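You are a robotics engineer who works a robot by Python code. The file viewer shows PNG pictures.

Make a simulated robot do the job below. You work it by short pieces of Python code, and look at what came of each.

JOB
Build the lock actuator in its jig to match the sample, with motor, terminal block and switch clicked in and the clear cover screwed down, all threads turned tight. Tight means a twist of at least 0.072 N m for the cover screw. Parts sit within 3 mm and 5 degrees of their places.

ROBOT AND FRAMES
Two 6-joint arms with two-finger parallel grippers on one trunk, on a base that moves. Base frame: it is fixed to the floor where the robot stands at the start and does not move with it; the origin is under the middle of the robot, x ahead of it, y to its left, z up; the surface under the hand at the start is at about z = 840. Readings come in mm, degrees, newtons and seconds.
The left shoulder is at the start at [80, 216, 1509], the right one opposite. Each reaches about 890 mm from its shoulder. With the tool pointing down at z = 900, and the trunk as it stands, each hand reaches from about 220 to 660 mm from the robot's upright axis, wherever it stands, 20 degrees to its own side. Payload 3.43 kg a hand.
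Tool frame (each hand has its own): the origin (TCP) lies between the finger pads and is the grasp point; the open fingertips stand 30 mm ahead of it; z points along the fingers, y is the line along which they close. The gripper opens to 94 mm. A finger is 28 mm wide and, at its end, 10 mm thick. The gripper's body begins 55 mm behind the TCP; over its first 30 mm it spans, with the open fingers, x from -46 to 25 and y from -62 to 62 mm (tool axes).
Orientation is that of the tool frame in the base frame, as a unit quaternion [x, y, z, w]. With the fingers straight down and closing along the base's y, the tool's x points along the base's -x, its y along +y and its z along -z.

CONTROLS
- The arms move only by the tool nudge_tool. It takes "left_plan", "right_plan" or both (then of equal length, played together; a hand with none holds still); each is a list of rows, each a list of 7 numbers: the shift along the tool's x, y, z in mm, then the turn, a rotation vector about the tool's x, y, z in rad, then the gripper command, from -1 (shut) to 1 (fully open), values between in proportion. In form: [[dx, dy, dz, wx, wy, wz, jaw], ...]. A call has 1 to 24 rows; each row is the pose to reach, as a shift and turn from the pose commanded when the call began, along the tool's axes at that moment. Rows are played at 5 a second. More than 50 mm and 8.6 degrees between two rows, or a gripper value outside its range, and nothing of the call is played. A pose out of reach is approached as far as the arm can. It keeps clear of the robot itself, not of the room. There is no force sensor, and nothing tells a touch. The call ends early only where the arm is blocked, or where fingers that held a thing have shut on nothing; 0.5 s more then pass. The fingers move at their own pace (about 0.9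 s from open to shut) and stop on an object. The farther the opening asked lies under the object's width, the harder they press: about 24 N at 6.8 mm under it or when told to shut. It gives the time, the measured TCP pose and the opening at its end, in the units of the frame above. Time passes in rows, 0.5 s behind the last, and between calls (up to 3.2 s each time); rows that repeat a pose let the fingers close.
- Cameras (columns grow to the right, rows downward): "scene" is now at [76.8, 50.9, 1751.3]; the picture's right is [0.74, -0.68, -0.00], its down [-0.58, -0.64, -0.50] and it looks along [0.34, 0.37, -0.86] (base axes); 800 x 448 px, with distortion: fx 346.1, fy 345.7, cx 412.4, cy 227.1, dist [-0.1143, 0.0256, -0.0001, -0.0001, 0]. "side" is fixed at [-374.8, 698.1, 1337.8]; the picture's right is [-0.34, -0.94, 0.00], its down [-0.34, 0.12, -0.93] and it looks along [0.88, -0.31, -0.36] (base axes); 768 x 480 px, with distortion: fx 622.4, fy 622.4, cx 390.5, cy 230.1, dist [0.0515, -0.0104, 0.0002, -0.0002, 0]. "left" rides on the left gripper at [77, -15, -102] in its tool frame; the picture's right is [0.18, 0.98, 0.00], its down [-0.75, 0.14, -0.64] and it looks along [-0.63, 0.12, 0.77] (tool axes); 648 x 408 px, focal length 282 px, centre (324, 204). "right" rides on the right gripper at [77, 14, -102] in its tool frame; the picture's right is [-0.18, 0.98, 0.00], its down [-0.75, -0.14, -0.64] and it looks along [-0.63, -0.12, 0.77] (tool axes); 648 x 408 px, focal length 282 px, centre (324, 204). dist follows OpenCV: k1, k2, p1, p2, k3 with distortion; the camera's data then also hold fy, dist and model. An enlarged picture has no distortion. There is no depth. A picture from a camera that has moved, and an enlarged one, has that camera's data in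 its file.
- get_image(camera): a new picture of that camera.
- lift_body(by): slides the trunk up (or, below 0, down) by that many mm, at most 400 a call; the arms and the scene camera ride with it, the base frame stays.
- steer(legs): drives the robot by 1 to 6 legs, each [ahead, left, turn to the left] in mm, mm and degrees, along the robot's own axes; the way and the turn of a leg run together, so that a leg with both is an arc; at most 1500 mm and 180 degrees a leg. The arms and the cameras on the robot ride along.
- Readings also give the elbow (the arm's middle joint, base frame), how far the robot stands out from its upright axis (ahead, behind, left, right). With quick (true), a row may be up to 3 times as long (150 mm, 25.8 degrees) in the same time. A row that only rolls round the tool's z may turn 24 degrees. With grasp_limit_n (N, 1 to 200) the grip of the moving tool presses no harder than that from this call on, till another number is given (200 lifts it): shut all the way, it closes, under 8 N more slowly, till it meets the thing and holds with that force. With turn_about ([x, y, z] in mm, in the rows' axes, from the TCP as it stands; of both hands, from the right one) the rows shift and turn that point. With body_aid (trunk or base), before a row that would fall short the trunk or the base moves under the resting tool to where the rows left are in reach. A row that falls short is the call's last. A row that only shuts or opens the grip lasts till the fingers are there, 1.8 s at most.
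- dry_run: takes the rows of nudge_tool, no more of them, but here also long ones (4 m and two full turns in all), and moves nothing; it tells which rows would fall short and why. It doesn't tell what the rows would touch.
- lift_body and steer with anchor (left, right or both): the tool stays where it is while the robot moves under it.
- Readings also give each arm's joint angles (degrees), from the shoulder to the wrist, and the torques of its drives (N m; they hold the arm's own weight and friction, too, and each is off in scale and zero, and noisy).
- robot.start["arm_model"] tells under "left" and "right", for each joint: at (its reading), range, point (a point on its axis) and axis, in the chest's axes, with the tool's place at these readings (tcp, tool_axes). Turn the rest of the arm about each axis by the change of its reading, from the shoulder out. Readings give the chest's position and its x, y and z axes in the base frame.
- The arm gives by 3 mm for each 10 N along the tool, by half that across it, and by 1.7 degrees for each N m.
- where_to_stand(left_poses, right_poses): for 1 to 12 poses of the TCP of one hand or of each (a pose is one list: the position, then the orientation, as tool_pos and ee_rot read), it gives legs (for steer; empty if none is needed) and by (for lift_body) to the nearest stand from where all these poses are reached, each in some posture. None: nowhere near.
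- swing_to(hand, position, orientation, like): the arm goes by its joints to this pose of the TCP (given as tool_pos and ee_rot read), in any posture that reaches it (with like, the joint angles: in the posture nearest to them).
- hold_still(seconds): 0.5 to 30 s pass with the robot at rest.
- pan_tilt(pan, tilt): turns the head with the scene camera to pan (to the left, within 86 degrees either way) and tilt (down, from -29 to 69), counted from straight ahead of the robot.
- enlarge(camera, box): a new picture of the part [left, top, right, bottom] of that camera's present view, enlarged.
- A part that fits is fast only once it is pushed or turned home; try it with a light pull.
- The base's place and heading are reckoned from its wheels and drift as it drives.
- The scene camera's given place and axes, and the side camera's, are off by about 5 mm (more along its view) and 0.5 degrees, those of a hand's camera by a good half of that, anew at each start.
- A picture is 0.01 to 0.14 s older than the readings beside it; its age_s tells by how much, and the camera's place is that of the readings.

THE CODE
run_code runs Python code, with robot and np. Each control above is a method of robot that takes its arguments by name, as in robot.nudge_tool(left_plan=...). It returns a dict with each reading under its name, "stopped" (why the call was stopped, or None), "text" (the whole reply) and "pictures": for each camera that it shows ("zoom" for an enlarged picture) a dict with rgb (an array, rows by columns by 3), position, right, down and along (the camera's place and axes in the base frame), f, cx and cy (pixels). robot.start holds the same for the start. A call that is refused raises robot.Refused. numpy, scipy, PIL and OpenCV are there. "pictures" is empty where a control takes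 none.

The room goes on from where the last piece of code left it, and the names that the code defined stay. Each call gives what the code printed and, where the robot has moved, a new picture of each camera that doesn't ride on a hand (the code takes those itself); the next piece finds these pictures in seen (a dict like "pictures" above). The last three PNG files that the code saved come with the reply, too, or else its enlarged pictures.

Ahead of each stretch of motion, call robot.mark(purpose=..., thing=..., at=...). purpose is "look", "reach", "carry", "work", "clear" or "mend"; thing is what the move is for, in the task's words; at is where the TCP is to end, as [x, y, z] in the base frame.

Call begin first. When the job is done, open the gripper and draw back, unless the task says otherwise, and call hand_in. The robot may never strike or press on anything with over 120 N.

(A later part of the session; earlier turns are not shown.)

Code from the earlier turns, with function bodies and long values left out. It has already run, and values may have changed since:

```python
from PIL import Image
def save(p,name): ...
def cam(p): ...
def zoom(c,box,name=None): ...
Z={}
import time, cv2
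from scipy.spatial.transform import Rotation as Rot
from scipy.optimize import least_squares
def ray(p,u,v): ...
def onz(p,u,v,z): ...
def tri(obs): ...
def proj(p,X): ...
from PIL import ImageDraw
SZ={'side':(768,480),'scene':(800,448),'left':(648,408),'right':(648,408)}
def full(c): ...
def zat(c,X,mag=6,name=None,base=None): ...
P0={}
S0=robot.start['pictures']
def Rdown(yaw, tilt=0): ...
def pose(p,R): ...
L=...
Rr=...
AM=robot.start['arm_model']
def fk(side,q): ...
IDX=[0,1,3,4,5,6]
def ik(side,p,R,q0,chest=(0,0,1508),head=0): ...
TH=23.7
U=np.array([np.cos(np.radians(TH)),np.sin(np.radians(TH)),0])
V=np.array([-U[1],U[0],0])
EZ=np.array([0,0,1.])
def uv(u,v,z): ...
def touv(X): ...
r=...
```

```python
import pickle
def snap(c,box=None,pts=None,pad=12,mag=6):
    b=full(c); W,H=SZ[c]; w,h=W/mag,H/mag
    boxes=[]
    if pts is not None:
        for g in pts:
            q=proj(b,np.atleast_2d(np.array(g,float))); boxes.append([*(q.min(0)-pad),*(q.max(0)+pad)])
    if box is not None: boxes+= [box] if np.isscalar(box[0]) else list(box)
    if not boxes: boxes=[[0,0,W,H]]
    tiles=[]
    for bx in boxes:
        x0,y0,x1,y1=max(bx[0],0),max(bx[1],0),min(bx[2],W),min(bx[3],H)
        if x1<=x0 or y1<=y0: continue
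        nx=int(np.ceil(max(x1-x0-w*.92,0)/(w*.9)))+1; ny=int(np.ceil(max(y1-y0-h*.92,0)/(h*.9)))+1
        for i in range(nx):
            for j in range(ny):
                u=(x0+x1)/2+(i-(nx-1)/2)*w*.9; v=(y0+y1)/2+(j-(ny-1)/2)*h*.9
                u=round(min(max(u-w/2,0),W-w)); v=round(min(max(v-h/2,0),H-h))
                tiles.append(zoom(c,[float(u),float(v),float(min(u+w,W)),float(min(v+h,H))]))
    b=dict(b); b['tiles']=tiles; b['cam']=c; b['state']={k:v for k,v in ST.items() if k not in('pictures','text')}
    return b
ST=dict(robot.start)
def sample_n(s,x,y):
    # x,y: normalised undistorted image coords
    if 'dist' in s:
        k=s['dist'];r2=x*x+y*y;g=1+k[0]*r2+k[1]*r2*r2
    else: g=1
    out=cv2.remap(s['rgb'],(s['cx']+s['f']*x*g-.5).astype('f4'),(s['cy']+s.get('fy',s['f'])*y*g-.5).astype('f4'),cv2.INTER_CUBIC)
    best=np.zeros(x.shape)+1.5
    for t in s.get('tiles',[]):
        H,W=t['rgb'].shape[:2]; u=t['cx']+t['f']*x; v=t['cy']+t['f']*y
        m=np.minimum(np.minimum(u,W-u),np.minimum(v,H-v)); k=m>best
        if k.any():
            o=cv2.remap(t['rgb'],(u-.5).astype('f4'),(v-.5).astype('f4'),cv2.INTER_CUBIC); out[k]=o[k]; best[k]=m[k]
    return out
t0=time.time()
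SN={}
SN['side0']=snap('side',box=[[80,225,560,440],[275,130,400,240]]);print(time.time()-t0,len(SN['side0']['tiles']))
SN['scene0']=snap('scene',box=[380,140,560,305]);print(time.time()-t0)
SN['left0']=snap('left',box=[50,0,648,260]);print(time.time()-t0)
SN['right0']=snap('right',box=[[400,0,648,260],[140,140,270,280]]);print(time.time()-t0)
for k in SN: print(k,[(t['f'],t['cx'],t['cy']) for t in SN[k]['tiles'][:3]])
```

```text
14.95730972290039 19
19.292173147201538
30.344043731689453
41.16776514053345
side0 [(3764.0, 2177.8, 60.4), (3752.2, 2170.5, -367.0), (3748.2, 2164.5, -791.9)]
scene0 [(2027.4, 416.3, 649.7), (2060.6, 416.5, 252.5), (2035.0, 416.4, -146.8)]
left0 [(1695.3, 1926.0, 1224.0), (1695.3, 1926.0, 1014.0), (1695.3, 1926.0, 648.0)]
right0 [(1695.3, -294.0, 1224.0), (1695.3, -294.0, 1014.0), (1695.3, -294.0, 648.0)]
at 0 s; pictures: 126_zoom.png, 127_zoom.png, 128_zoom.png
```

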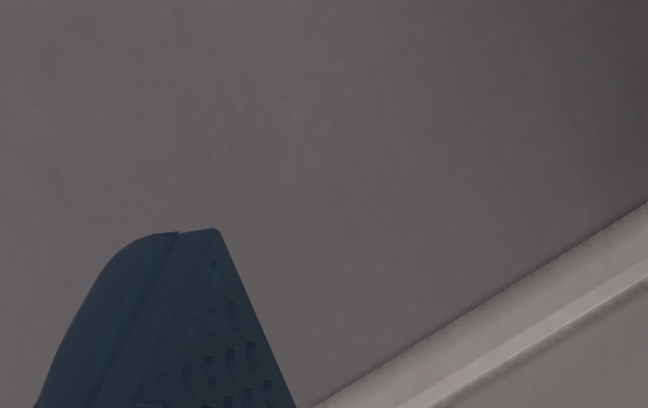

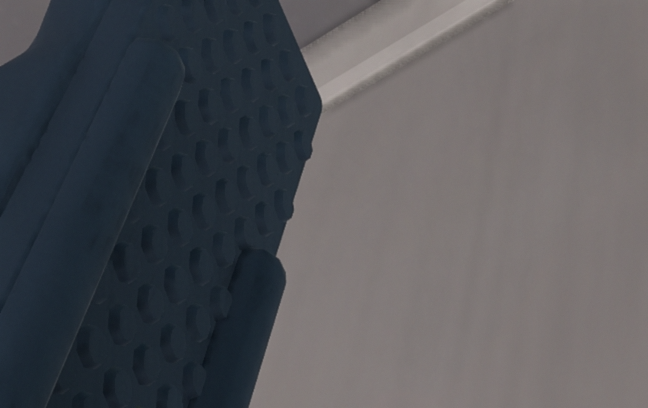

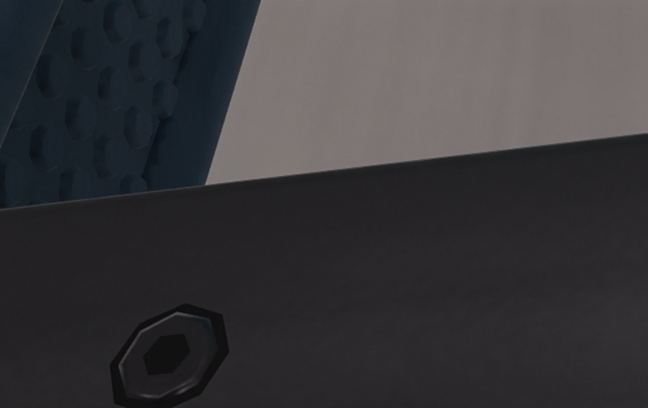

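```python
CAL={c:np.zeros(6) for c in SZ}   # correction in camera axes: shift mm, rotvec deg
def CM(s): 
    M=np.array([s['right'],s['down'],s['along']],float).T
    a,_,b=np.linalg.svd(M); return a@b
def cpose(s,cal=None):
    c=(cal or CAL)[s.get('key',s['cam'])]; M=CM(s)
    return np.array(s['position'],float)+M@c[:3]+s.get('dp',0), M@Rot.from_rotvec(np.radians(c[3:])).as_matrix()
def view(s,X,mm,W=200,H=None,gain=1.0,up=None):
    H=H or W; o,M=cpose(s); a=np.array(X,float)-o; D=np.linalg.norm(a); a/=D
    dn=M[:,1] if up is None else -np.array(up,float)
    r=np.cross(dn,a); r/=np.linalg.norm(r); d=np.cross(a,r); f=W*D/mm
    uu,vv=np.meshgrid(np.arange(W)+.5,np.arange(H)+.5)
    dirs=((uu-W/2)/f)[...,None]*r+((vv-H/2)/f)[...,None]*d+a; dc=dirs@M
    img=sample_n(s,dc[...,0]/dc[...,2],dc[...,1]/dc[...,2])
    if gain!=1: img=(255*np.clip(img/255.,0,1)**(1/gain)).astype('u1')
    return dict(rgb=img,position=o,right=r,down=d,along=a,f=f,cx=W/2,cy=H/2,M=M,snap=s)
def click(vw,u,v):
    _,d=ray(vw,u,v); dc=d@vw['M']; return vw['snap'],dc[:2]/dc[2]
def montage(vs,name,cols=4,labels=None,cross=True):
    h=max(v['rgb'].shape[0] for v in vs); w=max(v['rgb'].shape[1] for v in vs); rows=-(-len(vs)//cols)
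    im=Image.new('RGB',(w*cols,h*rows)); dr=ImageDraw.Draw(im)
    for i,v in enumerate(vs):
        x,y=(i%cols)*w,(i//cols)*h; im.paste(Image.fromarray(v['rgb']),(x,y)); v['off']=(x,y)
        if labels: dr.text((x+3,y+2),labels[i],fill=(255,255,0))
        if cross:
            cx,cy=x+v['cx'],y+v['cy']; dr.rectangle([cx-1,cy-1,cx,cy],fill=(255,0,255))
    im.save(name)
def draw(vw,pts,col=(255,0,255),closed=False):
    q=proj(vw,np.array(pts,float))-.5
    vw['rgb']=np.ascontiguousarray(vw['rgb'])
    cv2.polylines(vw['rgb'],[np.round(q*16).astype('i4')],closed,col,1,cv2.LINE_AA,4)
def dots(vw,pts,col=(255,0,255),r=1):
    vw['rgb']=np.ascontiguousarray(vw['rgb'])
    for q in np.atleast_2d(proj(vw,np.array(pts,float)))-.5: cv2.circle(vw['rgb'],tuple(int(x) for x in np.round(q*16)),int(r*16),col,-1,cv2.LINE_AA,4)
def circ(X,r,n=24,ax=(0,0,1)):
    ax=np.array(ax,float);ax/=np.linalg.norm(ax);e=np.cross(ax,[0,1,0] if abs(ax[1])<.9 else [1,0,0]);e/=np.linalg.norm(e);g=np.cross(ax,e)
    a=np.arange(n)*2*np.pi/n; return np.array(X,float)+r*(np.cos(a)[:,None]*e+np.sin(a)[:,None]*g)
LM={k:v[0] for k,v in P0.items()}
LM['white']=np.array([636.4,178.2,866.2]);LM['yellow']=np.array([643.7,635.7,865.5]);LM['term']=np.array([686,278.5,870]);LM['pin2']=np.array([558,339.3,876.8])
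req=[('boltFL','side left'),('boltFR','side left scene'),('earR','side left scene'),('boss3','side left scene'),('Sw','side left scene'),('Sr','side left scene'),('switch','side left'),('white','side left scene'),('yellow','side left scene'),('pin3','side left scene right'),('scr1','side left scene right'),('term','side scene right')]
VS=[];LB=[]
for k,cs in req:
    for c in cs.split(): VS.append(view(SN[c+'0'],LM[k],30,200,gain=1.3));LB.append(k+' '+c)
montage(VS[:20],'a.png',5,LB[:20],False);montage(VS[20:],'b.png',4,LB[20:],False)
```

```text
at 0 s; pictures: a.png, b.png
```

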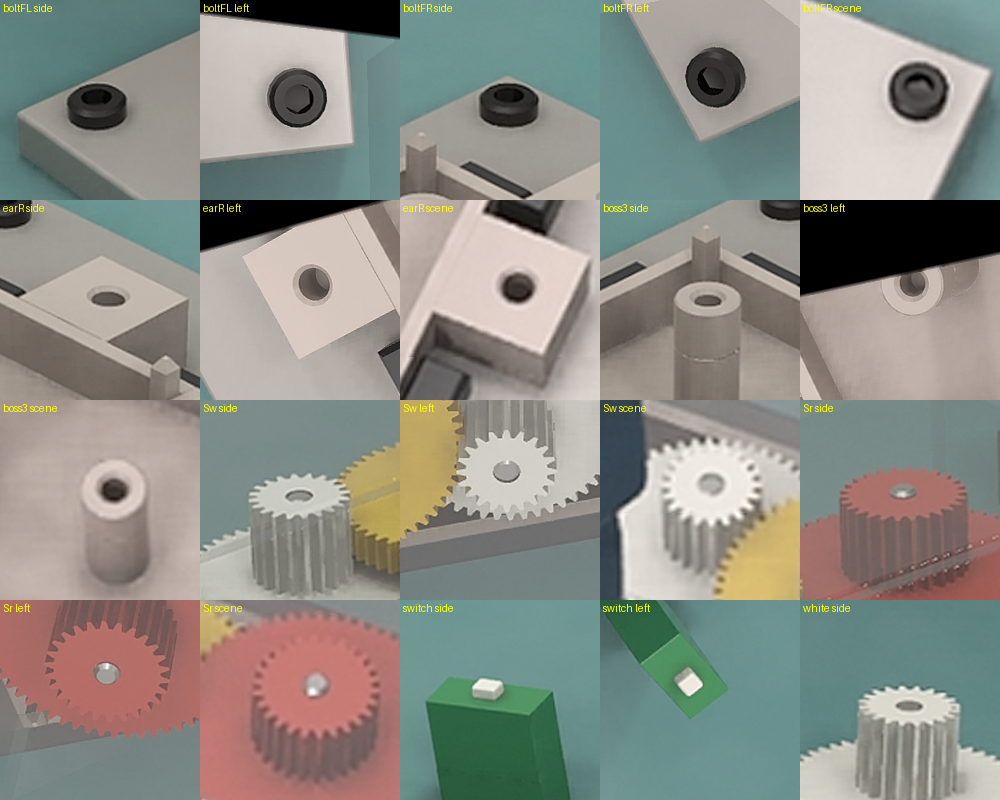

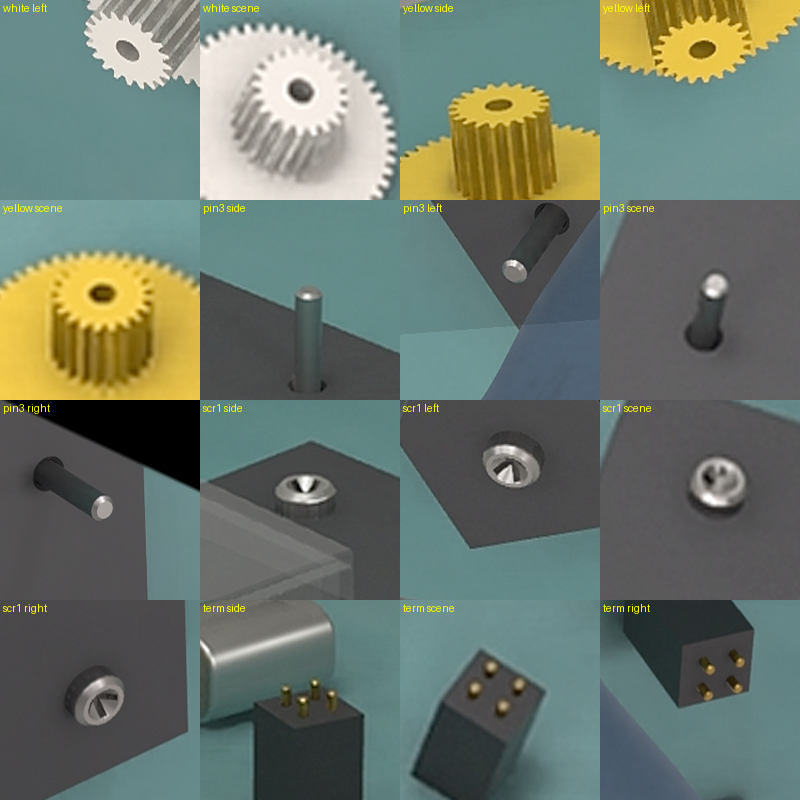

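```python
OBS=[]
def addobs(VS,LB,cl):
    for v,l,c in zip(VS,LB,cl):
        if c is None: continue
        s,n=click(v,c[0]-v['off'][0],c[1]-v['off'][1]); OBS.append((l.split()[0],s,n))
cl=[(97,97),(298,100),(509,96),(712,81),(919,87),(108,296),(312,283),(518,286),(707,298),(912,284),(114,488),(299,496),(506.5,471),(711,483),(903,492),(107,672),(316,685),(488,685),(690,684),(909,706),
(128,50),(300,90),(498,105),(703,49),(103,293),(309,291),(514,272),(715,285),(103,508),(305,484),(510,469),(719,478),(102,704),(309,710),(494,696),(716,668)]
addobs(VS,LB,cl)
PRI={'side':(4,.35),'scene':(4,.35),'left':(2.5,.25),'right':(2.5,.25)}
def bundle0():
    names=sorted({o[0] for o in OBS}); cs=list(PRI)
    def un(x): return {c:x[6*i:6*i+6] for i,c in enumerate(cs)},{n:x[24+3*i:27+3*i] for i,n in enumerate(names)}
    def f(x):
        cal,pt=un(x); r=[]
        for n,s,q in OBS:
            o,M=cpose(s,cal); d=(pt[n]-o)@M; r+=list((d[:2]/d[2]-q)*d[2]/.15)
        for c in cs: r+=list(cal[c][:3]/PRI[c][0])+list(cal[c][3:]/PRI[c][1])
        return np.array(r)
    s=least_squares(f,np.r_[np.zeros(24),np.concatenate([LM[n] for n in names])])
    return un(s.x),s
(cal,pt),s=bundle0()
for c in cal: print(c,cal[c])
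for n in pt: print(n,pt[n],touv(pt[n]))
print((s.fun[:-24].reshape(-1,2)*.15).T)
```

```text
side [-1.71  2.05  2.27 -0.21 -0.11 -0.02]
scene [-1.04  0.24  1.71 -0.14 -0.16  0.1 ]
left [ 1.94  1.39 -0.47 -0.17  0.09 -0.06]
right [-3.09 -0.05 -0.61  0.09  0.02 -0.1 ]
Sr [517.84 468.58 914.33] [662.51 220.92 914.33]
Sw [502.55 522.   900.11] [669.98 275.97 900.11]
boltFL [345.86 546.53 851.72] [536.37 361.42 851.72]
boltFR [426.15 361.14 851.6 ] [535.37 159.39 851.6 ]
boss3 [361.99 400.91 874.63] [492.61 221.6  874.63]
earR [377.65 364.22 860.86] [492.2  181.71 860.86]
pin3 [524.64 327.06 870.64] [611.86  88.6  870.64]
scr1 [654.85 389.64 858.84] [756.24  93.57 858.84]
switch [513.4  809.31 861.92] [795.4  534.7  861.92]
term [684.25 282.07 862.5 ] [739.92 -16.75 862.5 ]
white [635.98 181.3  858.85] [655.22 -89.62 858.85]
yellow [642.9  639.95 858.93] [845.91 327.57 858.93]
[[-0.03 -0.03 -0.05 -0.02  0.06  0.07  0.01 -0.12 -0.02 -0.03  0.02 -0.01  0.11  0.03  0.09  0.03 -0.01 -0.02 -0.01 -0.    0.02  0.01  0.02 -0.03 -0.03 -0.04
  -0.06  0.04  0.    0.03  0.02  0.06  0.04 -0.03 -0.07 -0.05]
 [-0.01 -0.02  0.01 -0.08 -0.04 -0.03  0.13  0.09  0.03 -0.02 -0.04 -0.06  0.07  0.16  0.05  0.01 -0.08 -0.02 -0.02 -0.04 -0.03  0.02  0.03  0.01 -0.04  0.03
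  -0.13 -0.11  0.02  0.07  0.09  0.03 -0.03 -0.05  0.02  0.02]]
at 0 s; pictures: none, as the robot has not moved
```

```python
CAL.update(cal); LM.update(pt)
va=view(SN['side0'],uv(490,300,857),90,1000,700,1.4,up=EZ); save(va,'a.png')
vb=view(SN['side0'],uv(660,300,890),90,1000,700,1.4,up=EZ); save(vb,'b.png')
vc=view(SN['left0'],uv(660,298,890),85,1000,760,1.3,up=U); save(vc,'c.png')
```

```text
at 0 s; pictures: a.png, b.png, c.png
```

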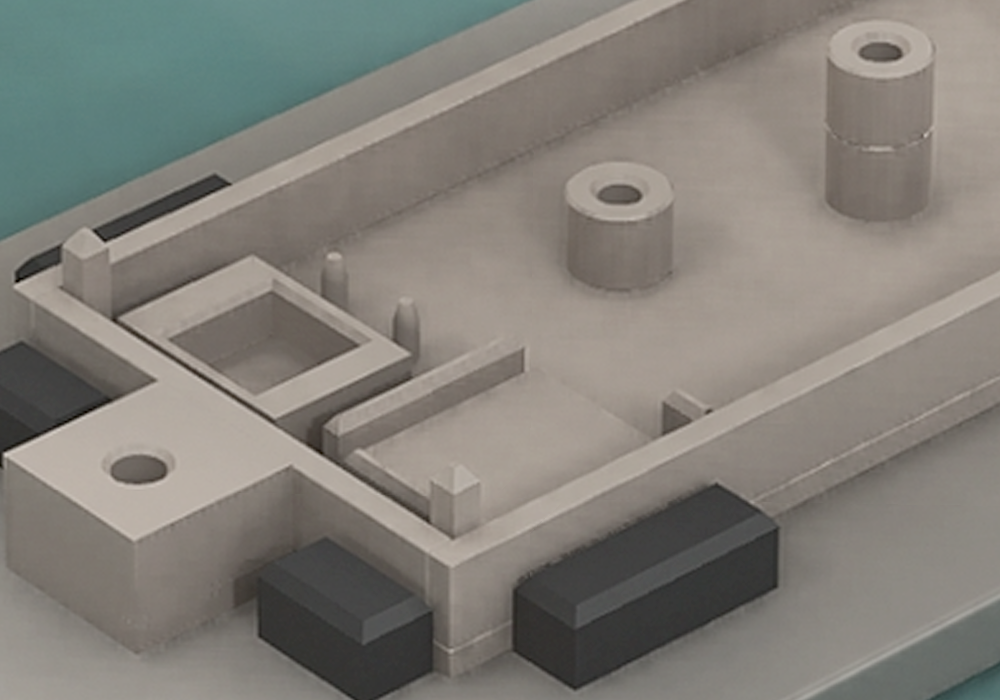

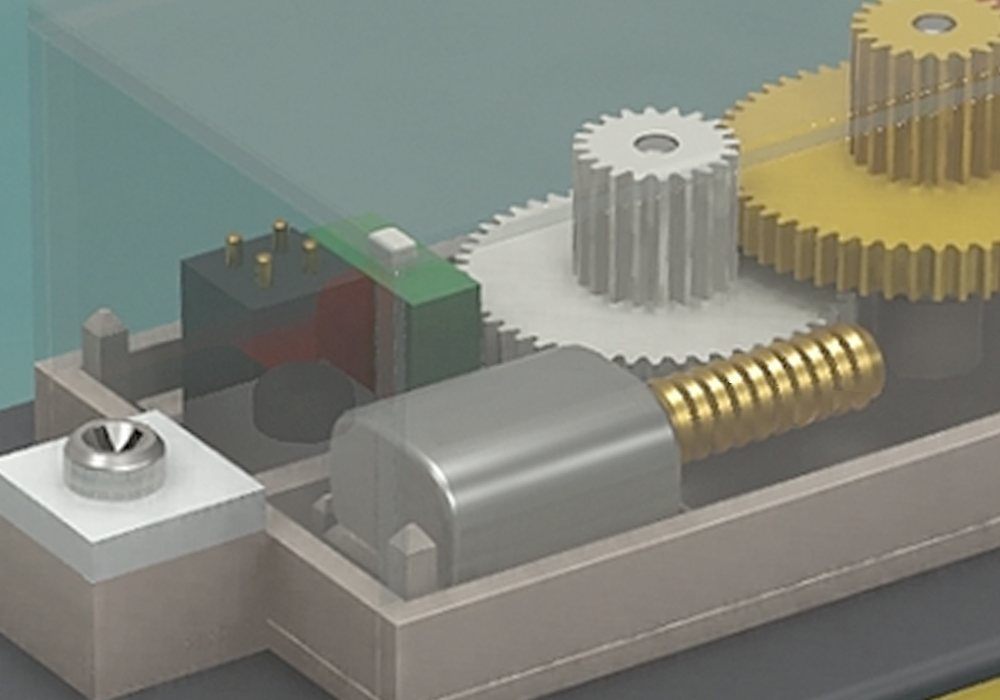

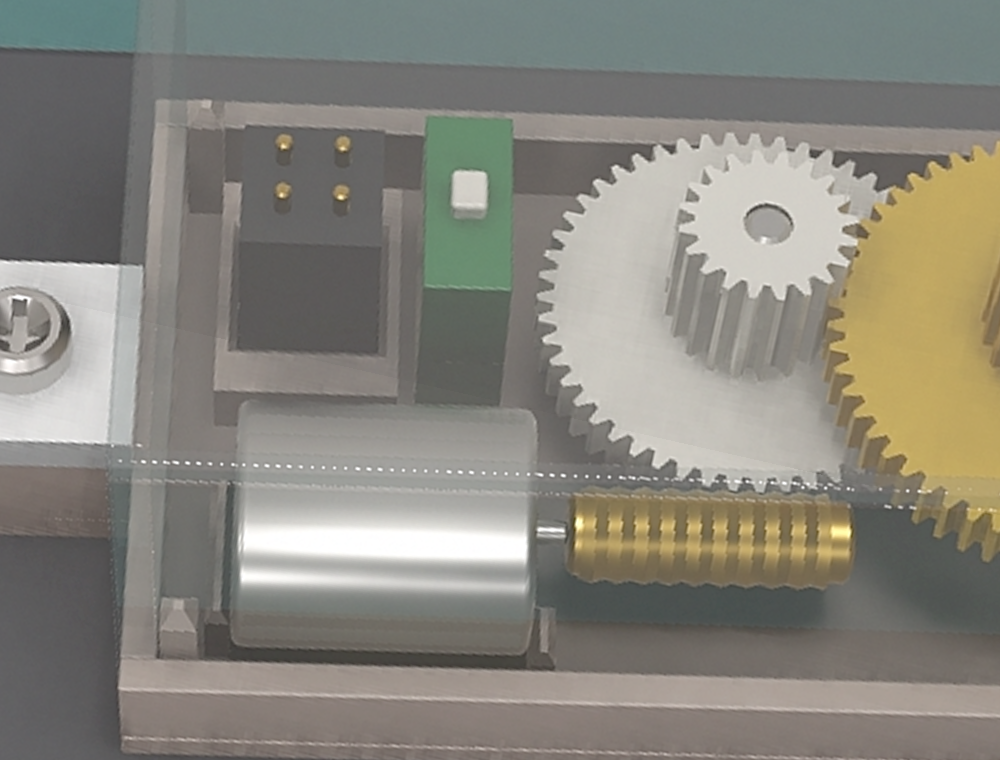

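```python
zr=860.86
eL=onz(va,139,464,zr); eR=LM['earR']; print(touv(eL),touv(eR),np.linalg.norm(eL-eR))
def frame(eL,eR):
    b=(eL-eR); b[2]=0; b/=np.linalg.norm(b); a=np.array([b[1],-b[0],0]); return (eL+eR)/2,np.array([a,b,EZ])
HO,HM=frame(eL,eR); print(HO,np.degrees(np.arctan2(HM[0,1],HM[0,0])))
toH=lambda X:(np.array(X)-HO)@HM.T
for n,q in dict(cornerNL=(450,566),cornerFL=(15,286),ear1=(135,540),ear2=(5,455),ear3=(293,466),ear4=(158,381)).items(): print(n,toH(onz(va,*q,zr)))
def height(vw,top,bot,ztop=None,zbot=None):
    X=onz(vw,*top,ztop) if ztop is not None else onz(vw,*bot,zbot)
    o,d=ray(vw,*(bot if ztop is not None else top)); t=((X-o)[:2]@d[:2])/(d[:2]@d[:2]); return X,o+t*d
print('wall',[toH(x) for x in height(va,(450,566),(450,675),ztop=zr)],[toH(x) for x in height(va,(450,566),(450,650),ztop=zr)])
zf=height(va,(450,566),(450,650),ztop=zr)[1][2]
print('boss1',[toH(x) for x in height(va,(619,191),(620,262),zbot=zf)])
print('boss2',[toH(x) for x in height(va,(881,49),(878,191),zbot=zf)])
print('sock',[toH(x) for x in height(va,(272,278),(272,328),zbot=zf)])
print('post',[toH(x) for x in height(va,(455,463),(455,527),zbot=zr)])
# sample
Z['s_sam']['cam']='side'
vd=view(SN['left0'],uv(660,215,895),100,800,600,1.3,up=U); save(vd,'a.png')
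ve=view(SN['side0'],uv(660,215,895),100,800,600,1.3,up=EZ); save(ve,'b.png')
SP={}
for n,(p,q) in dict(cNL=((400,627),(119,686)),earT1=((92,540),None),screw=((115,437),(19,327)),earT2=((265,487),(137,445)),earT3=((155,409),(142,266)),
  t1=((181,260),(245,126)),t2=((258,308),(240,240)),t3=((361,274),(382,244)),tp1=((233,238),(284,141)),tp2=((264,257),(282,189)),tp3=((310,242),(341,191)),tp4=((280,223),(343,143)),
  s1=((413,304),(423,288)),s2=((478,282),(511,290)),s3=((368,212),(512,119)),s4=((305,233),(426,117)),btn=((392,240),(469,190)),
  Sw=((656,143),(769,223))).items():
    if q: SP[n],e=tri([(vb,*p),(vc,*q)]); print(n,touv(SP[n]),e)
```

```text
[492.89 339.82 860.86] [492.2  181.71 860.86] 158.11321304928765
[346.19 436.75 860.86] 23.44818105570077
cornerNL [-30.01  69.08   0.  ]
cornerFL [29.72 68.94  0.  ]
ear1 [-8.93 86.91  0.  ]
ear2 [ 8.89 86.97  0.  ]
ear3 [-9.18 69.14  0.  ]
ear4 [ 9.14 69.29  0.  ]
wall [array([-30.01,  69.08,   0.  ]), array([-29.99,  69.1 , -11.46])] [array([-30.01,  69.08,   0.  ]), array([-29.99,  69.1 ,  -8.82])]
boss1 [array([ 6.87, 16.  , -8.82]), array([ 6.97, 16.11, -1.1 ])]
boss2 [array([  0.12, -10.3 ,  -8.82]), array([  0.15, -10.27,   6.66])]
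sock [array([19.55, 47.32, -8.82]), array([19.51, 47.27, -3.41])]
post [array([-25.77,  64.79,   0.  ]), array([-25.78,  64.78,   6.68])]
cNL [633.5  328.9  882.52] [0.3, 0.3]
screw [663.18 338.9  891.15] [0.09, 0.09]
earT2 [654.55 328.66 886.84] [0.17, 0.17]
earT3 [672.29 329.02 887.2 ] [0.01, 0.01]
t1 [681.25 320.39 896.02] [0.02, 0.02]
t2 [668.99 320.27 896.36] [0.21, 0.21]
t3 [669.62 308.45 895.98] [0.13, 0.13]
tp1 [677.92 316.94 898.65] [0.04, 0.04]
tp2 [672.79 316.95 898.86] [0.04, 0.04]
tp3 [672.75 311.99 898.97] [0.0, 0.0]
tp4 [677.84 311.92 898.78] [0.02, 0.02]
s1 [667.05 304.73 893.05] [0.04, 0.04]
s2 [667.32 297.3  892.99] [0.11, 0.11]
s3 [685.57 297.15 892.55] [0.1, 0.1]
s4 [685.08 304.6  892.8 ] [0.11, 0.11]
btn [676.2  300.91 894.67] [0.06, 0.06]
Sw [670.22 275.81 899.98] [0.01, 0.01]
at 0 s; pictures: a.png, b.png
```

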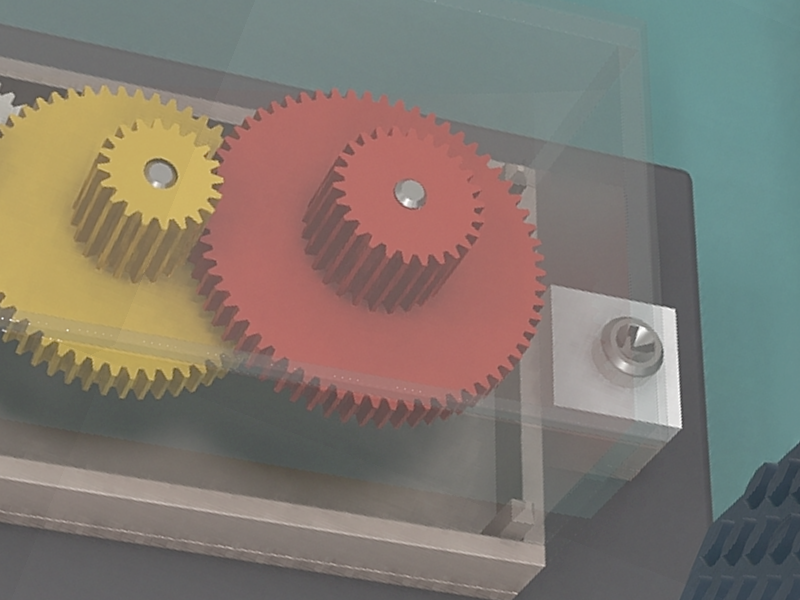

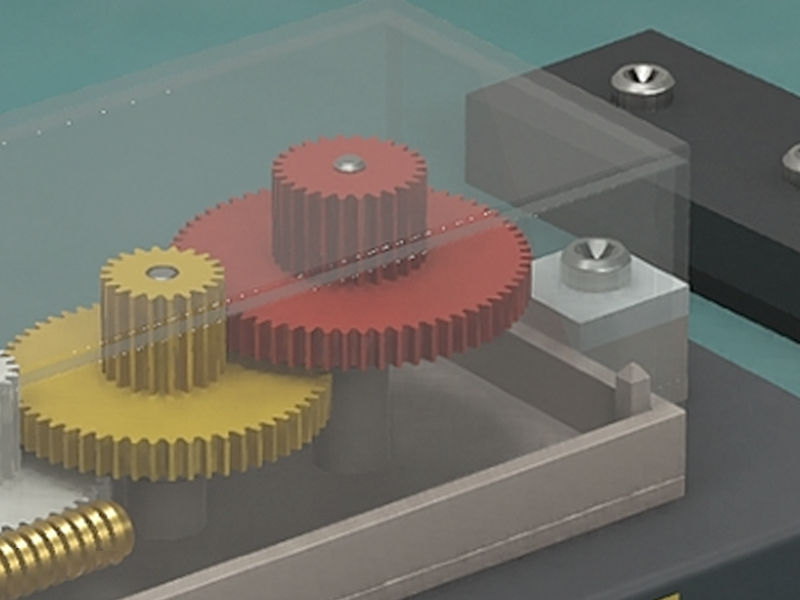

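```python
SP['screwR']=tri([(ve,596,250),(vd,638,343)])[0]; SP['cNR']=tri([(ve,684,410),(vd,545,563)])[0]
SP['Sy']=tri([(ve,162,272),(vd,161,173)])[0]; SP['Sr']=tri([(ve,349,166),(vd,409,194)])[0]
SP['coverTop']=tri([(ve,388,0),(vd,647,18)])[0]
SO,SM=frame(SP['screw'].copy(),SP['screwR'].copy()); SO[2]=(SP['cNL'][2]+SP['cNR'][2])/2
print(SO,np.degrees(np.arctan2(SM[0,1],SM[0,0])))
toS=lambda X:(np.array(X)-SO)@SM.T
for n in SP: print(n,toS(SP[n]))
print('shaft',toS(tri([(vb,868,358),(vc,853,541)])[0]))
for n,q in dict(peg1=(334,256),peg2=(405,301)).items():
    print(n,[toH(onz(va,*q,zr+z)) for z in(-1,-2,-3)])
for n,q in dict(s1=(252,256),s2=(412,353),s3=(272,418),s4=(117,320),i1=(272,278),i2=(377,341),i3=(254,397),i4=(152,334)).items(): print(n,toH(onz(va,*q,zr-3.4)))
for n,q in dict(w1=(524,374),w2=(338,462),w3=(664,437)).items(): print(n,toH(onz(va,*q,zr-8.8)),toH(onz(va,*q,zr-7.5)))
print(toH(LM['boss3']))
mc=np.array([735,283,848.])
v1=view(SN['side0'],mc,70,500,400,1.3,up=EZ);v2=view(SN['scene0'],mc,70,500,400,1.3,up=U)
dc=np.array([345,730,853.])
v3=view(SN['side0'],dc,240,1000,400,1.3,up=EZ)
montage([v1,v2],'a.png',2,cross=False);save(v3,'b.png')
v4=view(SN['side0'],[401,497,1075],150,1000,760,1.6,up=EZ);save(v4,'c.png')
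```

```text
[502.88 504.26 882.55] 23.681830948204883
cNL [-29.67  69.3   -0.03]
screw [-0.   79.31  8.6 ]
earT2 [-8.62 69.06  4.29]
earT3 [ 9.12 69.42  4.65]
t1 [18.08 60.79 13.46]
t2 [ 5.82 60.67 13.81]
t3 [ 6.46 48.86 13.43]
tp1 [14.75 57.35 16.1 ]
tp2 [ 9.62 57.36 16.31]
tp3 [ 9.59 52.4  16.41]
tp4 [14.67 52.32 16.23]
s1 [ 3.89 45.13 10.5 ]
s2 [ 4.16 37.71 10.43]
s3 [22.41 37.56  9.99]
s4 [21.92 45.01 10.25]
btn [13.04 41.32 12.12]
Sw [ 7.06 16.22 17.43]
screwR [  0.   -79.31   8.02]
cNR [-29.91 -68.67   0.03]
Sy [-0.12 -9.82 25.46]
Sr [ -0.31 -38.74  31.53]
coverTop [ 31.46 -70.08  34.72]
shaft [-15.03   8.06   2.37]
peg1 [array([15.71, 43.07, -1.  ]), array([16.92, 42.05, -2.  ]), array([18.12, 41.03, -3.  ])]
peg2 [array([ 5.73, 43.19, -1.  ]), array([ 6.91, 42.18, -2.  ]), array([ 8.09, 41.16, -3.  ])]
s1 [23.55 46.23 -3.4 ]
s2 [ 1.62 45.95 -3.4 ]
s3 [ 1.84 62.26 -3.4 ]
s4 [23.38 62.34 -3.4 ]
i1 [19.5  47.28 -3.4 ]
i2 [ 5.2  47.01 -3.4 ]
i3 [ 5.5  61.26 -3.4 ]
i4 [19.5  61.46 -3.4 ]
w1 [-1.44 35.2  -8.8 ] [-2.93 36.52 -7.5 ]
w2 [-1.21 57.21 -8.8 ] [-2.7  58.47 -7.5 ]
w3 [-17.49  32.65  -8.8 ] [-18.94  33.98  -7.5 ]
[  0.24 -39.16  13.77]
at 0 s; pictures: a.png, b.png, c.png
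```

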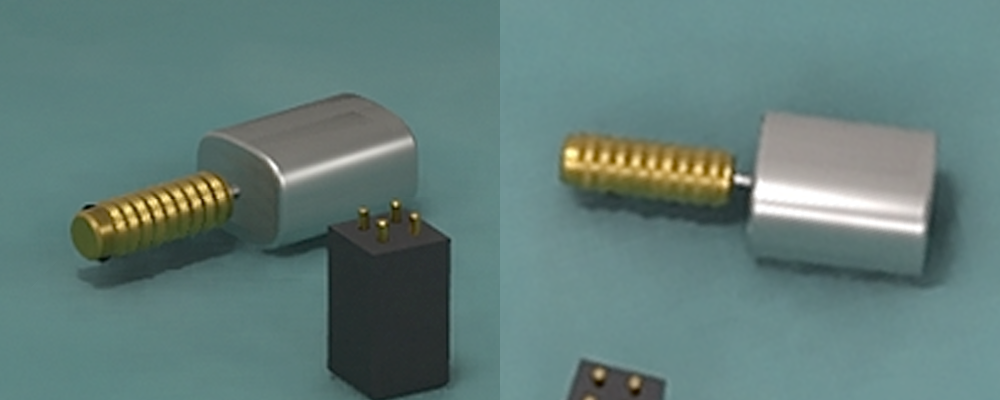

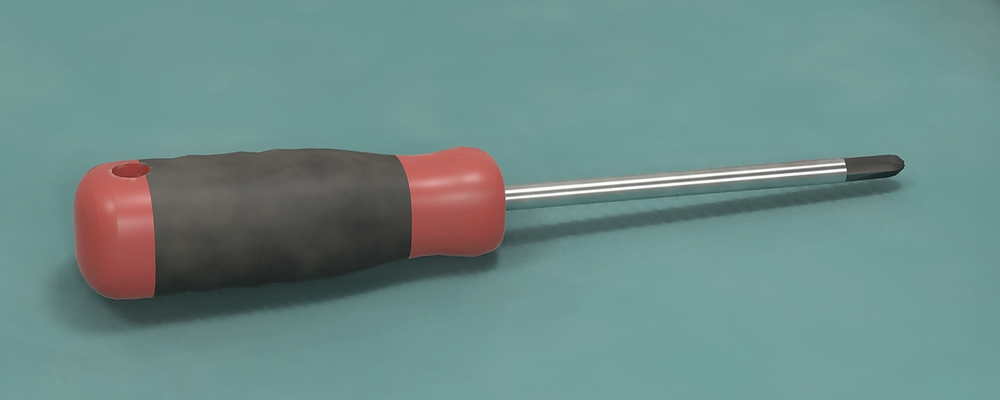

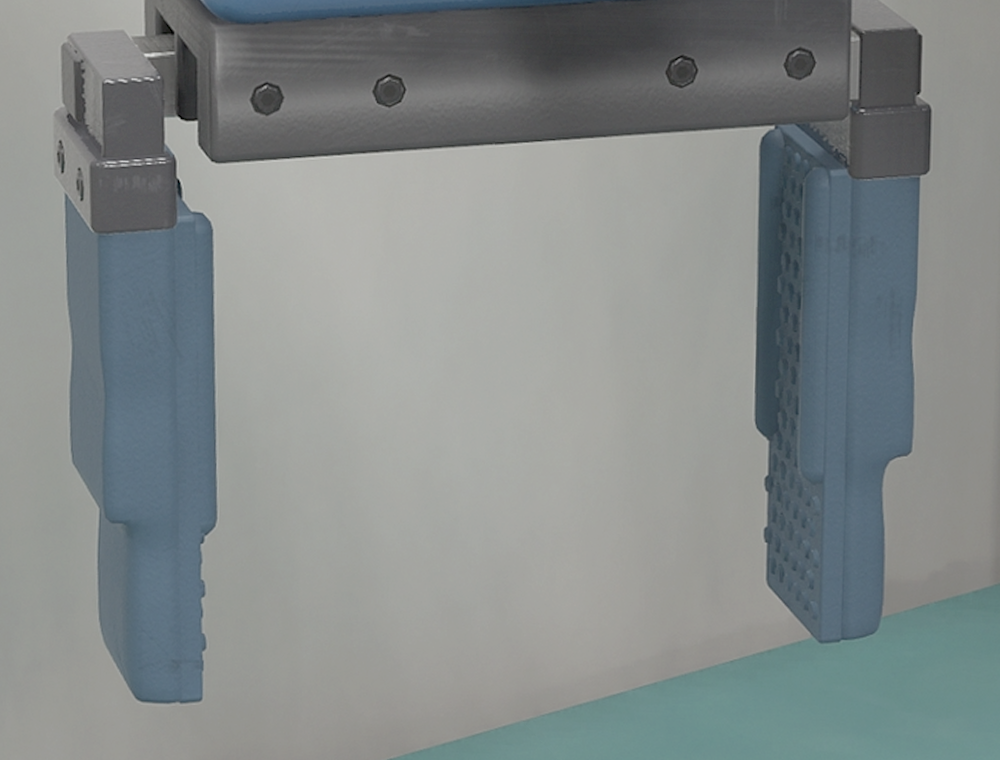

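```python
def tool(st,side): return np.array(st[side+'_tool_pos'],float),Rot.from_quat(st[side+'_ee_rot'])
pL,RL=tool(ST,'left'); pR,RR=tool(ST,'right')
w=[view(SN['left0'],pL+RL.apply([3,y,18]),60,500,400,2.2) for y in(-48,48)]+[view(SN['right0'],pR+RR.apply([3,y,18]),60,500,400,2.2) for y in(-48,48)]
for i,v in enumerate(w):
    p,R=(pL,RL) if i<2 else (pR,RR); y=(-47,47)[i%2]
    dots(v,[p+R.apply([x,y,30]) for x in(-14,14)],r=2)
montage(w,'a.png',2,cross=False)
v5=view(SN['side0'],[401,497,1045],130,1000,500,1.6,up=EZ)
dots(v5,[pL+RL.apply([x,y,30]) for x in(-14,14) for y in(-47,47,-57,57)],r=2); save(v5,'b.png')
```

```text
at 0 s; pictures: a.png, b.png
```

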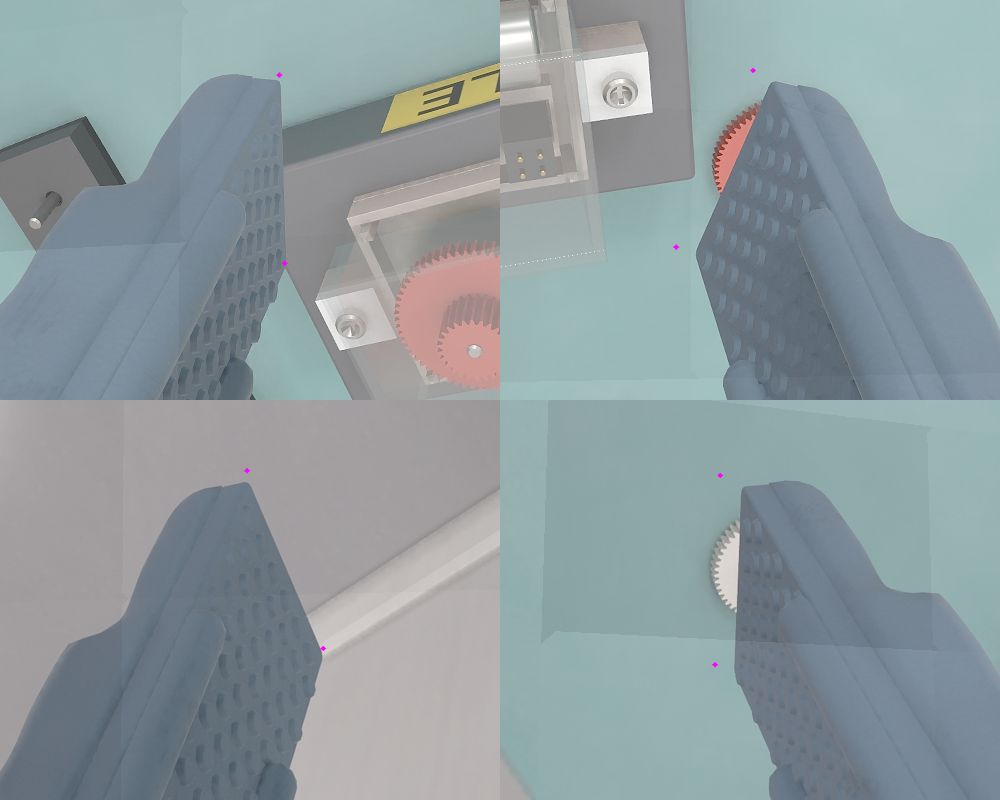

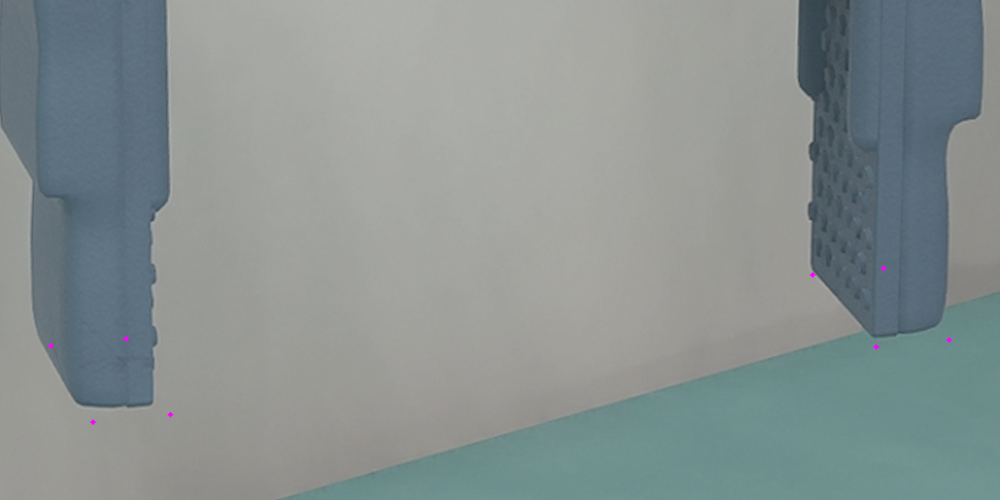

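```python
from scipy.spatial.transform import Slerp
from scipy.ndimage import gaussian_filter1d
CMD={s:(np.array(ST[s+'_tool_pos'],float),Rdown(0)) for s in('left','right')}; JAW={'left':94.,'right':94.}
LOG=[]
def upd(r,quiet=False):
    global ST
    ST={**ST,**{k:v for k,v in r.items() if k!='pictures'}}; LOG.append((dict(ST),dict(CMD)))
    if r.get('stopped'): print('STOPPED:',r['stopped'])
    return r
def show(side):
    p,R=tool(ST,side); c,C=CMD[side]
    print(f"t={ST['t']} {side} pos",p,'err',p-c,'rot err',np.degrees((R*C.inv()).as_rotvec()),'w',ST[side+'_width'],'q',ST[side+'_joint angles'],'tq',ST[side+'_joint torques'],'chest',ST['chest position'])
def path(side,wps,n=None,smooth=.6):
    # wps: (p,R,opening or None,mm per row)
    p0,R0=CMD[side]; P=[p0];Rs=[R0];J=[JAW[side]];T=[0.]
    for w in wps:
        p=np.array(w[0],float) if w[0] is not None else P[-1]; R=w[1] if w[1] is not None else Rs[-1]; j=w[2] if len(w)>2 and w[2] is not None else J[-1]; v=w[3] if len(w)>3 else 40
        T.append(T[-1]+max(np.linalg.norm(p-P[-1])/v,np.degrees((R*Rs[-1].inv()).magnitude())/8.2,.3));P.append(p);Rs.append(R);J.append(j)
    T=np.array(T); tot=T[-1]; e=min(1.5,tot/2) if tot>2 else 0
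    n=n or int(np.ceil(tot+e)); tt=np.arange(1,n+1)/n*(tot+e)
    s=tt if e==0 else np.where(tt<e,tt**2/2/e,np.where(tt>tot,tot-(tot+e-tt)**2/2/e,tt-e/2))
    s=np.clip(s,0,tot); P=np.array(P)
    def at(x): return np.array([np.interp(x,T,P[:,k]) for k in range(3)]).T
    h=np.minimum(np.minimum(s,tot-s),smooth*2)
    pp=np.mean([at(s+h*k) for k in np.linspace(-1,1,9)],0)
    return pp,Slerp(T,Rot.concatenate(Rs))(s),np.interp(s,T,J)
def rows(side,pp,RR,jj):
    p0,R0=CMD[side]
    return [[*map(float,R0.inv().apply(pp[i]-p0)),*map(float,(R0.inv()*RR[i]).as_rotvec()),float(np.clip(jj[i]/47-1,-1,1))] for i in range(len(pp))]
def play(tr,quiet=False,**kw):
    n=len(next(iter(tr.values()))[0]); k=int(np.ceil(n/24)); cuts=np.linspace(0,n,k+1).round().astype(int)
    for a,b in zip(cuts[:-1],cuts[1:]):
        r=robot.nudge_tool(**{s+'_plan':rows(s,t[0][a:b],t[1][a:b],t[2][a:b]) for s,t in tr.items()},**kw)
        for s,t in tr.items(): CMD[s]=(t[0][b-1].copy(),t[1][int(b-1)]); JAW[s]=float(t[2][b-1])
        upd(r)
        if r['stopped']: print(r['text']); break
    if not quiet:
        for s in tr: show(s)
    return r
def move(side,*wps,smooth=.6,**kw): return play({side:path(side,wps,smooth=smooth)},**kw)
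def move2(l,r,smooth=.6,**kw):
    n=max(len(path('left',l)[0]),len(path('right',r)[0])); return play({'left':path('left',l,n,smooth),'right':path('right',r,n,smooth)},**kw)
def dry(side,*wps):
    t=path(side,wps); 
    if len(t[0])>24: t=path(side,wps,24)
    print(robot.dry_run(**{side+'_plan':rows(side,*t)})['text'])
ch=uv(175,235,1428)
for s,p,R in [('left',uv(795,535,880),Rdown(45)),('left',uv(846,328,880),Rdown(15,-12)),('left',uv(846,328,880),Rdown(15,12)),('left',uv(505,302,950),Rdown(23.5)),('right',uv(790,-37,878),Rdown(-72)),('right',uv(505,320,950),Rdown(-66.5)),('right',uv(467,22,885),Rdown(120)),('right',uv(612,88,950),Rdown(23.5))]:
    print(s,touv(p),ik(s,p,R,AM[s]['at'],ch,23.7))
wl=[([520,290,1062],Rdown(20),40)]; wr=[([440,-147,1035],Rdown(0),30)]
dry('left',*wl);dry('right',*wr)
```

```text
left [795. 535. 880.] (array([  8.89,  34.02,   0.  ,  51.14,   0.01, -85.18,  12.41]), np.float64(2.583764037096643e-13))
left [846. 328. 880.] (array([-11.93,  38.2 ,   0.  ,  42.87,  -0.7 , -69.1 ,   3.41]), np.float64(2.307177124326019e-13))
left [846. 328. 880.] (array([-11.51,  55.19,   0.  ,  12.47,   0.6 , -72.63,   2.65]), np.float64(35.973601409083095))
left [505. 302. 950.] (array([ -30.68,   -8.3 ,    0.  ,  121.42,    0.02, -113.14,   30.48]), np.float64(4.74855696660867e-10))
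right [790. -37. 878.] (array([  5.99,  32.07,   0.  ,  54.16,  -0.01, -86.24,  89.71]), np.float64(3.2945404072676663e-13))
right [505. 320. 950.] (array([ -50.24,    7.2 ,    0.  ,  104.25,    0.01, -111.46,  140.43]), np.float64(9.915387191707687e-12))
right [467.  22. 885.] (array([ -0.77, -22.96,   0.  , 121.39,  -0.01, -98.44, -95.53]), np.float64(5.163740864001232e-13))
right [612.  88. 950.] (array([ -10.91,    3.03,    0.  ,  109.35,   -0.  , -112.4 ,   11.1 ]), np.float64(1.4280553952289063e-13))
every row is in reach
every row is in reach
at 0 s; pictures: scene, side
```

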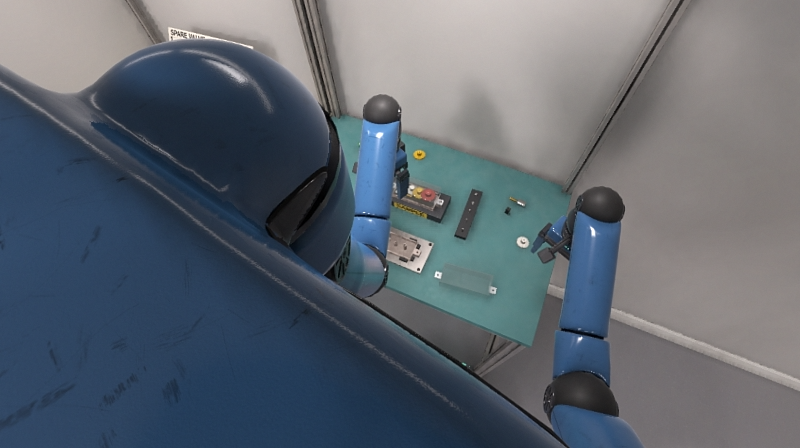

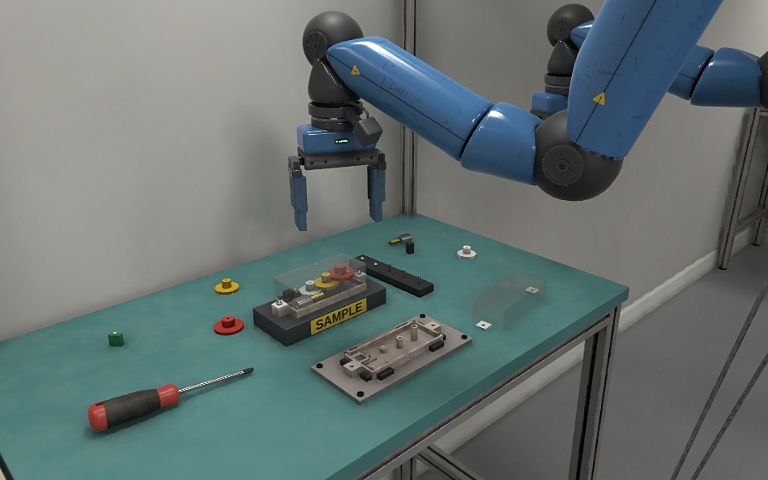

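```python
robot.mark(purpose='reach',thing='gear pin in the rack',at=[float(x) for x in uv(615,88,955)])
move2(wl,wr)
def ride(r0,r1):
    # commanded poses ride along with the chest
    def T(r): return np.array(r['chest position'],float),Rot.from_matrix(np.array(r['chest axes']).T)
    (a,A),(b,B)=T(r0),T(r1); D=Rot.from_euler('z',(B*A.inv()).as_rotvec()[2])
    for s in CMD: CMD[s]=(b+D.apply(CMD[s][0]-a),D*CMD[s][1])
r0=dict(ST); r=upd(robot.steer(legs=[[-2,242,23.7]])); ride(r0,ST); print(r['text']); show('left');show('right')
print(touv(np.array(ST['chest position'])))
```

```text
t=2.1 left pos [ 519.2  290.7 1061.7] err [-0.8  0.7 -0.3] rot err [0.05 0.36 0.15] w 40.0 q [9.7, 17.0, 0.0, 96.8, -0.2, -114.1, 10.4] tq [1.27, 14.19, 0.65, 7.08, 0.07, -0.15, -0.06] chest [0.4, 0.7, 1508.1]
t=2.1 right pos [ 439.3 -147.1 1034.7] err [-0.7 -0.1 -0.3] rot err [ 0.11  0.23 -0.11] w 29.8 q [-10.8, 3.5, 0.0, 109.6, 0.2, -113.4, 10.8] tq [0.03, 8.88, -0.77, 6.69, -0.16, 0.13, -0.16] chest [0.4, 0.7, 1508.1]
t: 4.6
left_tool_pos: [304.3, 715.9, 1061.0]
left_ee_rot: [-0.375, 0.927, -0.001, 0.001]
left_width: 40.0
left_joint angles: [9.7, 16.7, 0.0, 97.3, 0.0, -113.9, 10.3]
left_joint torques: [1.16, 14.41, 0.85, 7.01, 0.14, -0.1, -0.09]
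left_elbow: [47.7, 545.2, 1172.5]
right_tool_pos: [407.4, 283.5, 1035.0]
right_ee_rot: [-0.208, 0.978, -0.001, 0.0]
right_width: 29.8
right_joint angles: [-10.8, 3.4, 0.0, 109.8, 0.0, -113.2, 10.8]
right_joint torques: [-0.1, 8.93, -0.76, 6.92, -0.13, -0.05, -0.08]
right_elbow: [158.5, 105.7, 1151.2]
trunk travel left (down, up): [-840.0, 0.0]
robot x, y, heading: [-57.8, 238.8, 23.8]
stands out: [567.0, 382.0, 375.0, 372.0]
chest position: [-53.1, 240.7, 1508.0]
chest axes: [[0.9139, 0.4059, -0.0002], [-0.4059, 0.9139, -0.0018], [-0.0006, 0.0017, 1.0]]
head pan, tilt: [47.5, 59.7]
t=4.6 left pos [ 304.3  715.9 1061. ] err [-0.09 -0.07 -0.9 ] rot err [-0.06 -0.15  0.11] w 40.0 q [9.7, 16.7, 0.0, 97.3, 0.0, -113.9, 10.3] tq [1.16, 14.41, 0.85, 7.01, 0.14, -0.1, -0.09] chest [-53.1, 240.7, 1508.0]
t=4.6 right pos [ 407.4  283.5 1035. ] err [-1.21 -0.61  0.1 ] rot err [-0.11 -0.02  0.07] w 29.8 q [-10.8, 3.4, 0.0, 109.8, 0.0, -113.2, 10.8] tq [-0.1, 8.93, -0.76, 6.92, -0.13, -0.05, -0.08] chest [-53.1, 240.7, 1508.0]
[  48.13  241.74 1508.  ]
at 5 s; pictures: scene, side
```

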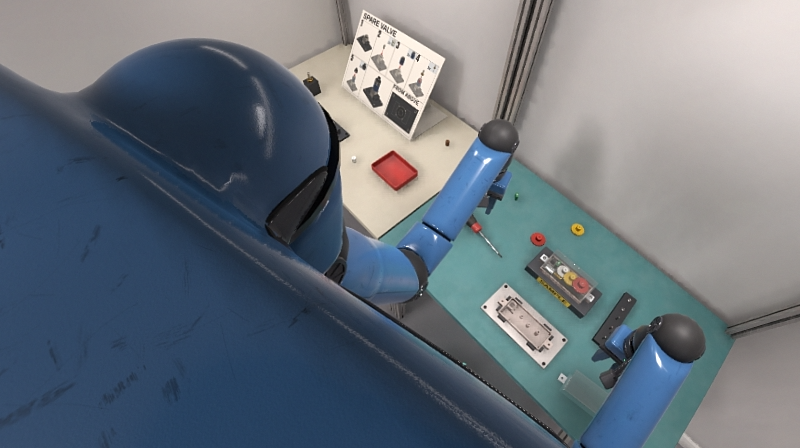

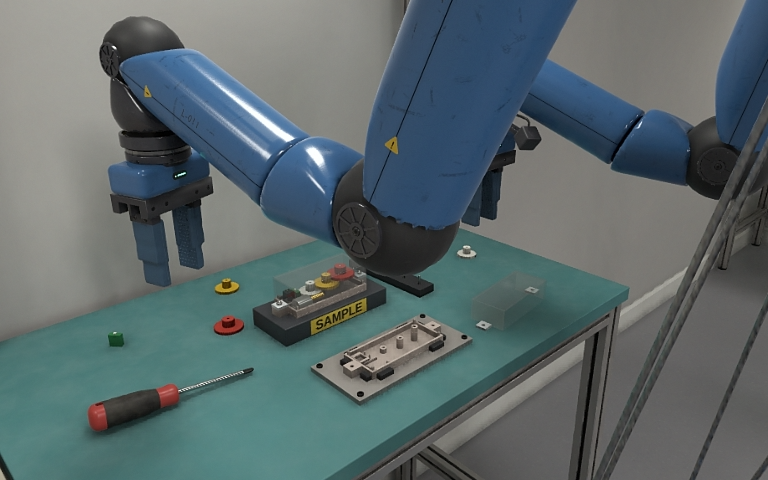

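```python
def plane(p,a,b,st):
    o,d1=ray(p,*a);_,d2=ray(p,*b); c=np.array(st['chest position'],float);c[2]=0; A=np.array(st['chest axes'])
    o=A@(o-c); n=A@np.cross(d1,d2); n/=np.linalg.norm(n); return n,n@o
sd=seen['side']
im=np.hstack([cv2.resize(S0['side']['rgb'][100:,560:],None,fx=2,fy=2),cv2.resize(sd['rgb'][100:,560:],None,fx=2,fy=2)]);Image.fromarray(im).save('a.png')
A=[plane(sd,(768,272),(671,480),robot.start),plane(sd,(768,374),(716,480),robot.start)]
B=[plane(sd,(768,112),(594,480),ST),plane(sd,(768,150),(605,480),ST),plane(sd,(768,275),(692,480),ST),plane(sd,(768,432),(749,480),ST)]
for i,a in enumerate(A):
    for j,b in enumerate(B):
        print(i,j,[np.linalg.solve(np.array([a[0],b[0],EZ]),[a[1],b[1],z]).round() for z in(400,780,840,1100,1400)])
zoom('side',[590,100,768,480],'b.png');
```

```text
0 0 [array([206.,  96., 400.]), array([118., 115., 780.]), array([104., 118., 840.]), array([  44.,  131., 1100.]), array([ -25.,  145., 1400.])]
0 1 [array([197., 110., 400.]), array([107., 132., 780.]), array([ 93., 135., 840.]), array([  31.,  150., 1100.]), array([ -40.,  167., 1400.])]
0 2 [array([ 18., 382., 400.]), array([ -6., 303., 780.]), array([ -9., 291., 840.]), array([ -26.,  237., 1100.]), array([ -44.,  174., 1400.])]
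0 3 [array([ -9., 423., 400.]), array([-34., 346., 780.]), array([-38., 334., 840.]), array([ -55.,  281., 1100.]), array([ -74.,  219., 1400.])]
1 0 [array([247., -76., 400.]), array([154., -34., 780.]), array([139., -27., 840.]), array([  75.,    1., 1100.]), array([   2.,   34., 1400.])]
1 1 [array([231., -49., 400.]), array([137.,  -5., 780.]), array([122.,   2., 840.]), array([  57.,   32., 1100.]), array([ -18.,   67., 1400.])]
1 2 [array([ 37., 284., 400.]), array([ 13., 207., 780.]), array([  9., 195., 840.]), array([  -8.,  143., 1100.]), array([ -27.,   82., 1400.])]
1 3 [array([  0., 346., 400.]), array([-24., 271., 780.]), array([-28., 259., 840.]), array([ -46.,  207., 1100.]), array([ -65.,  148., 1400.])]
at 5 s; pictures: a.png, b.png
```

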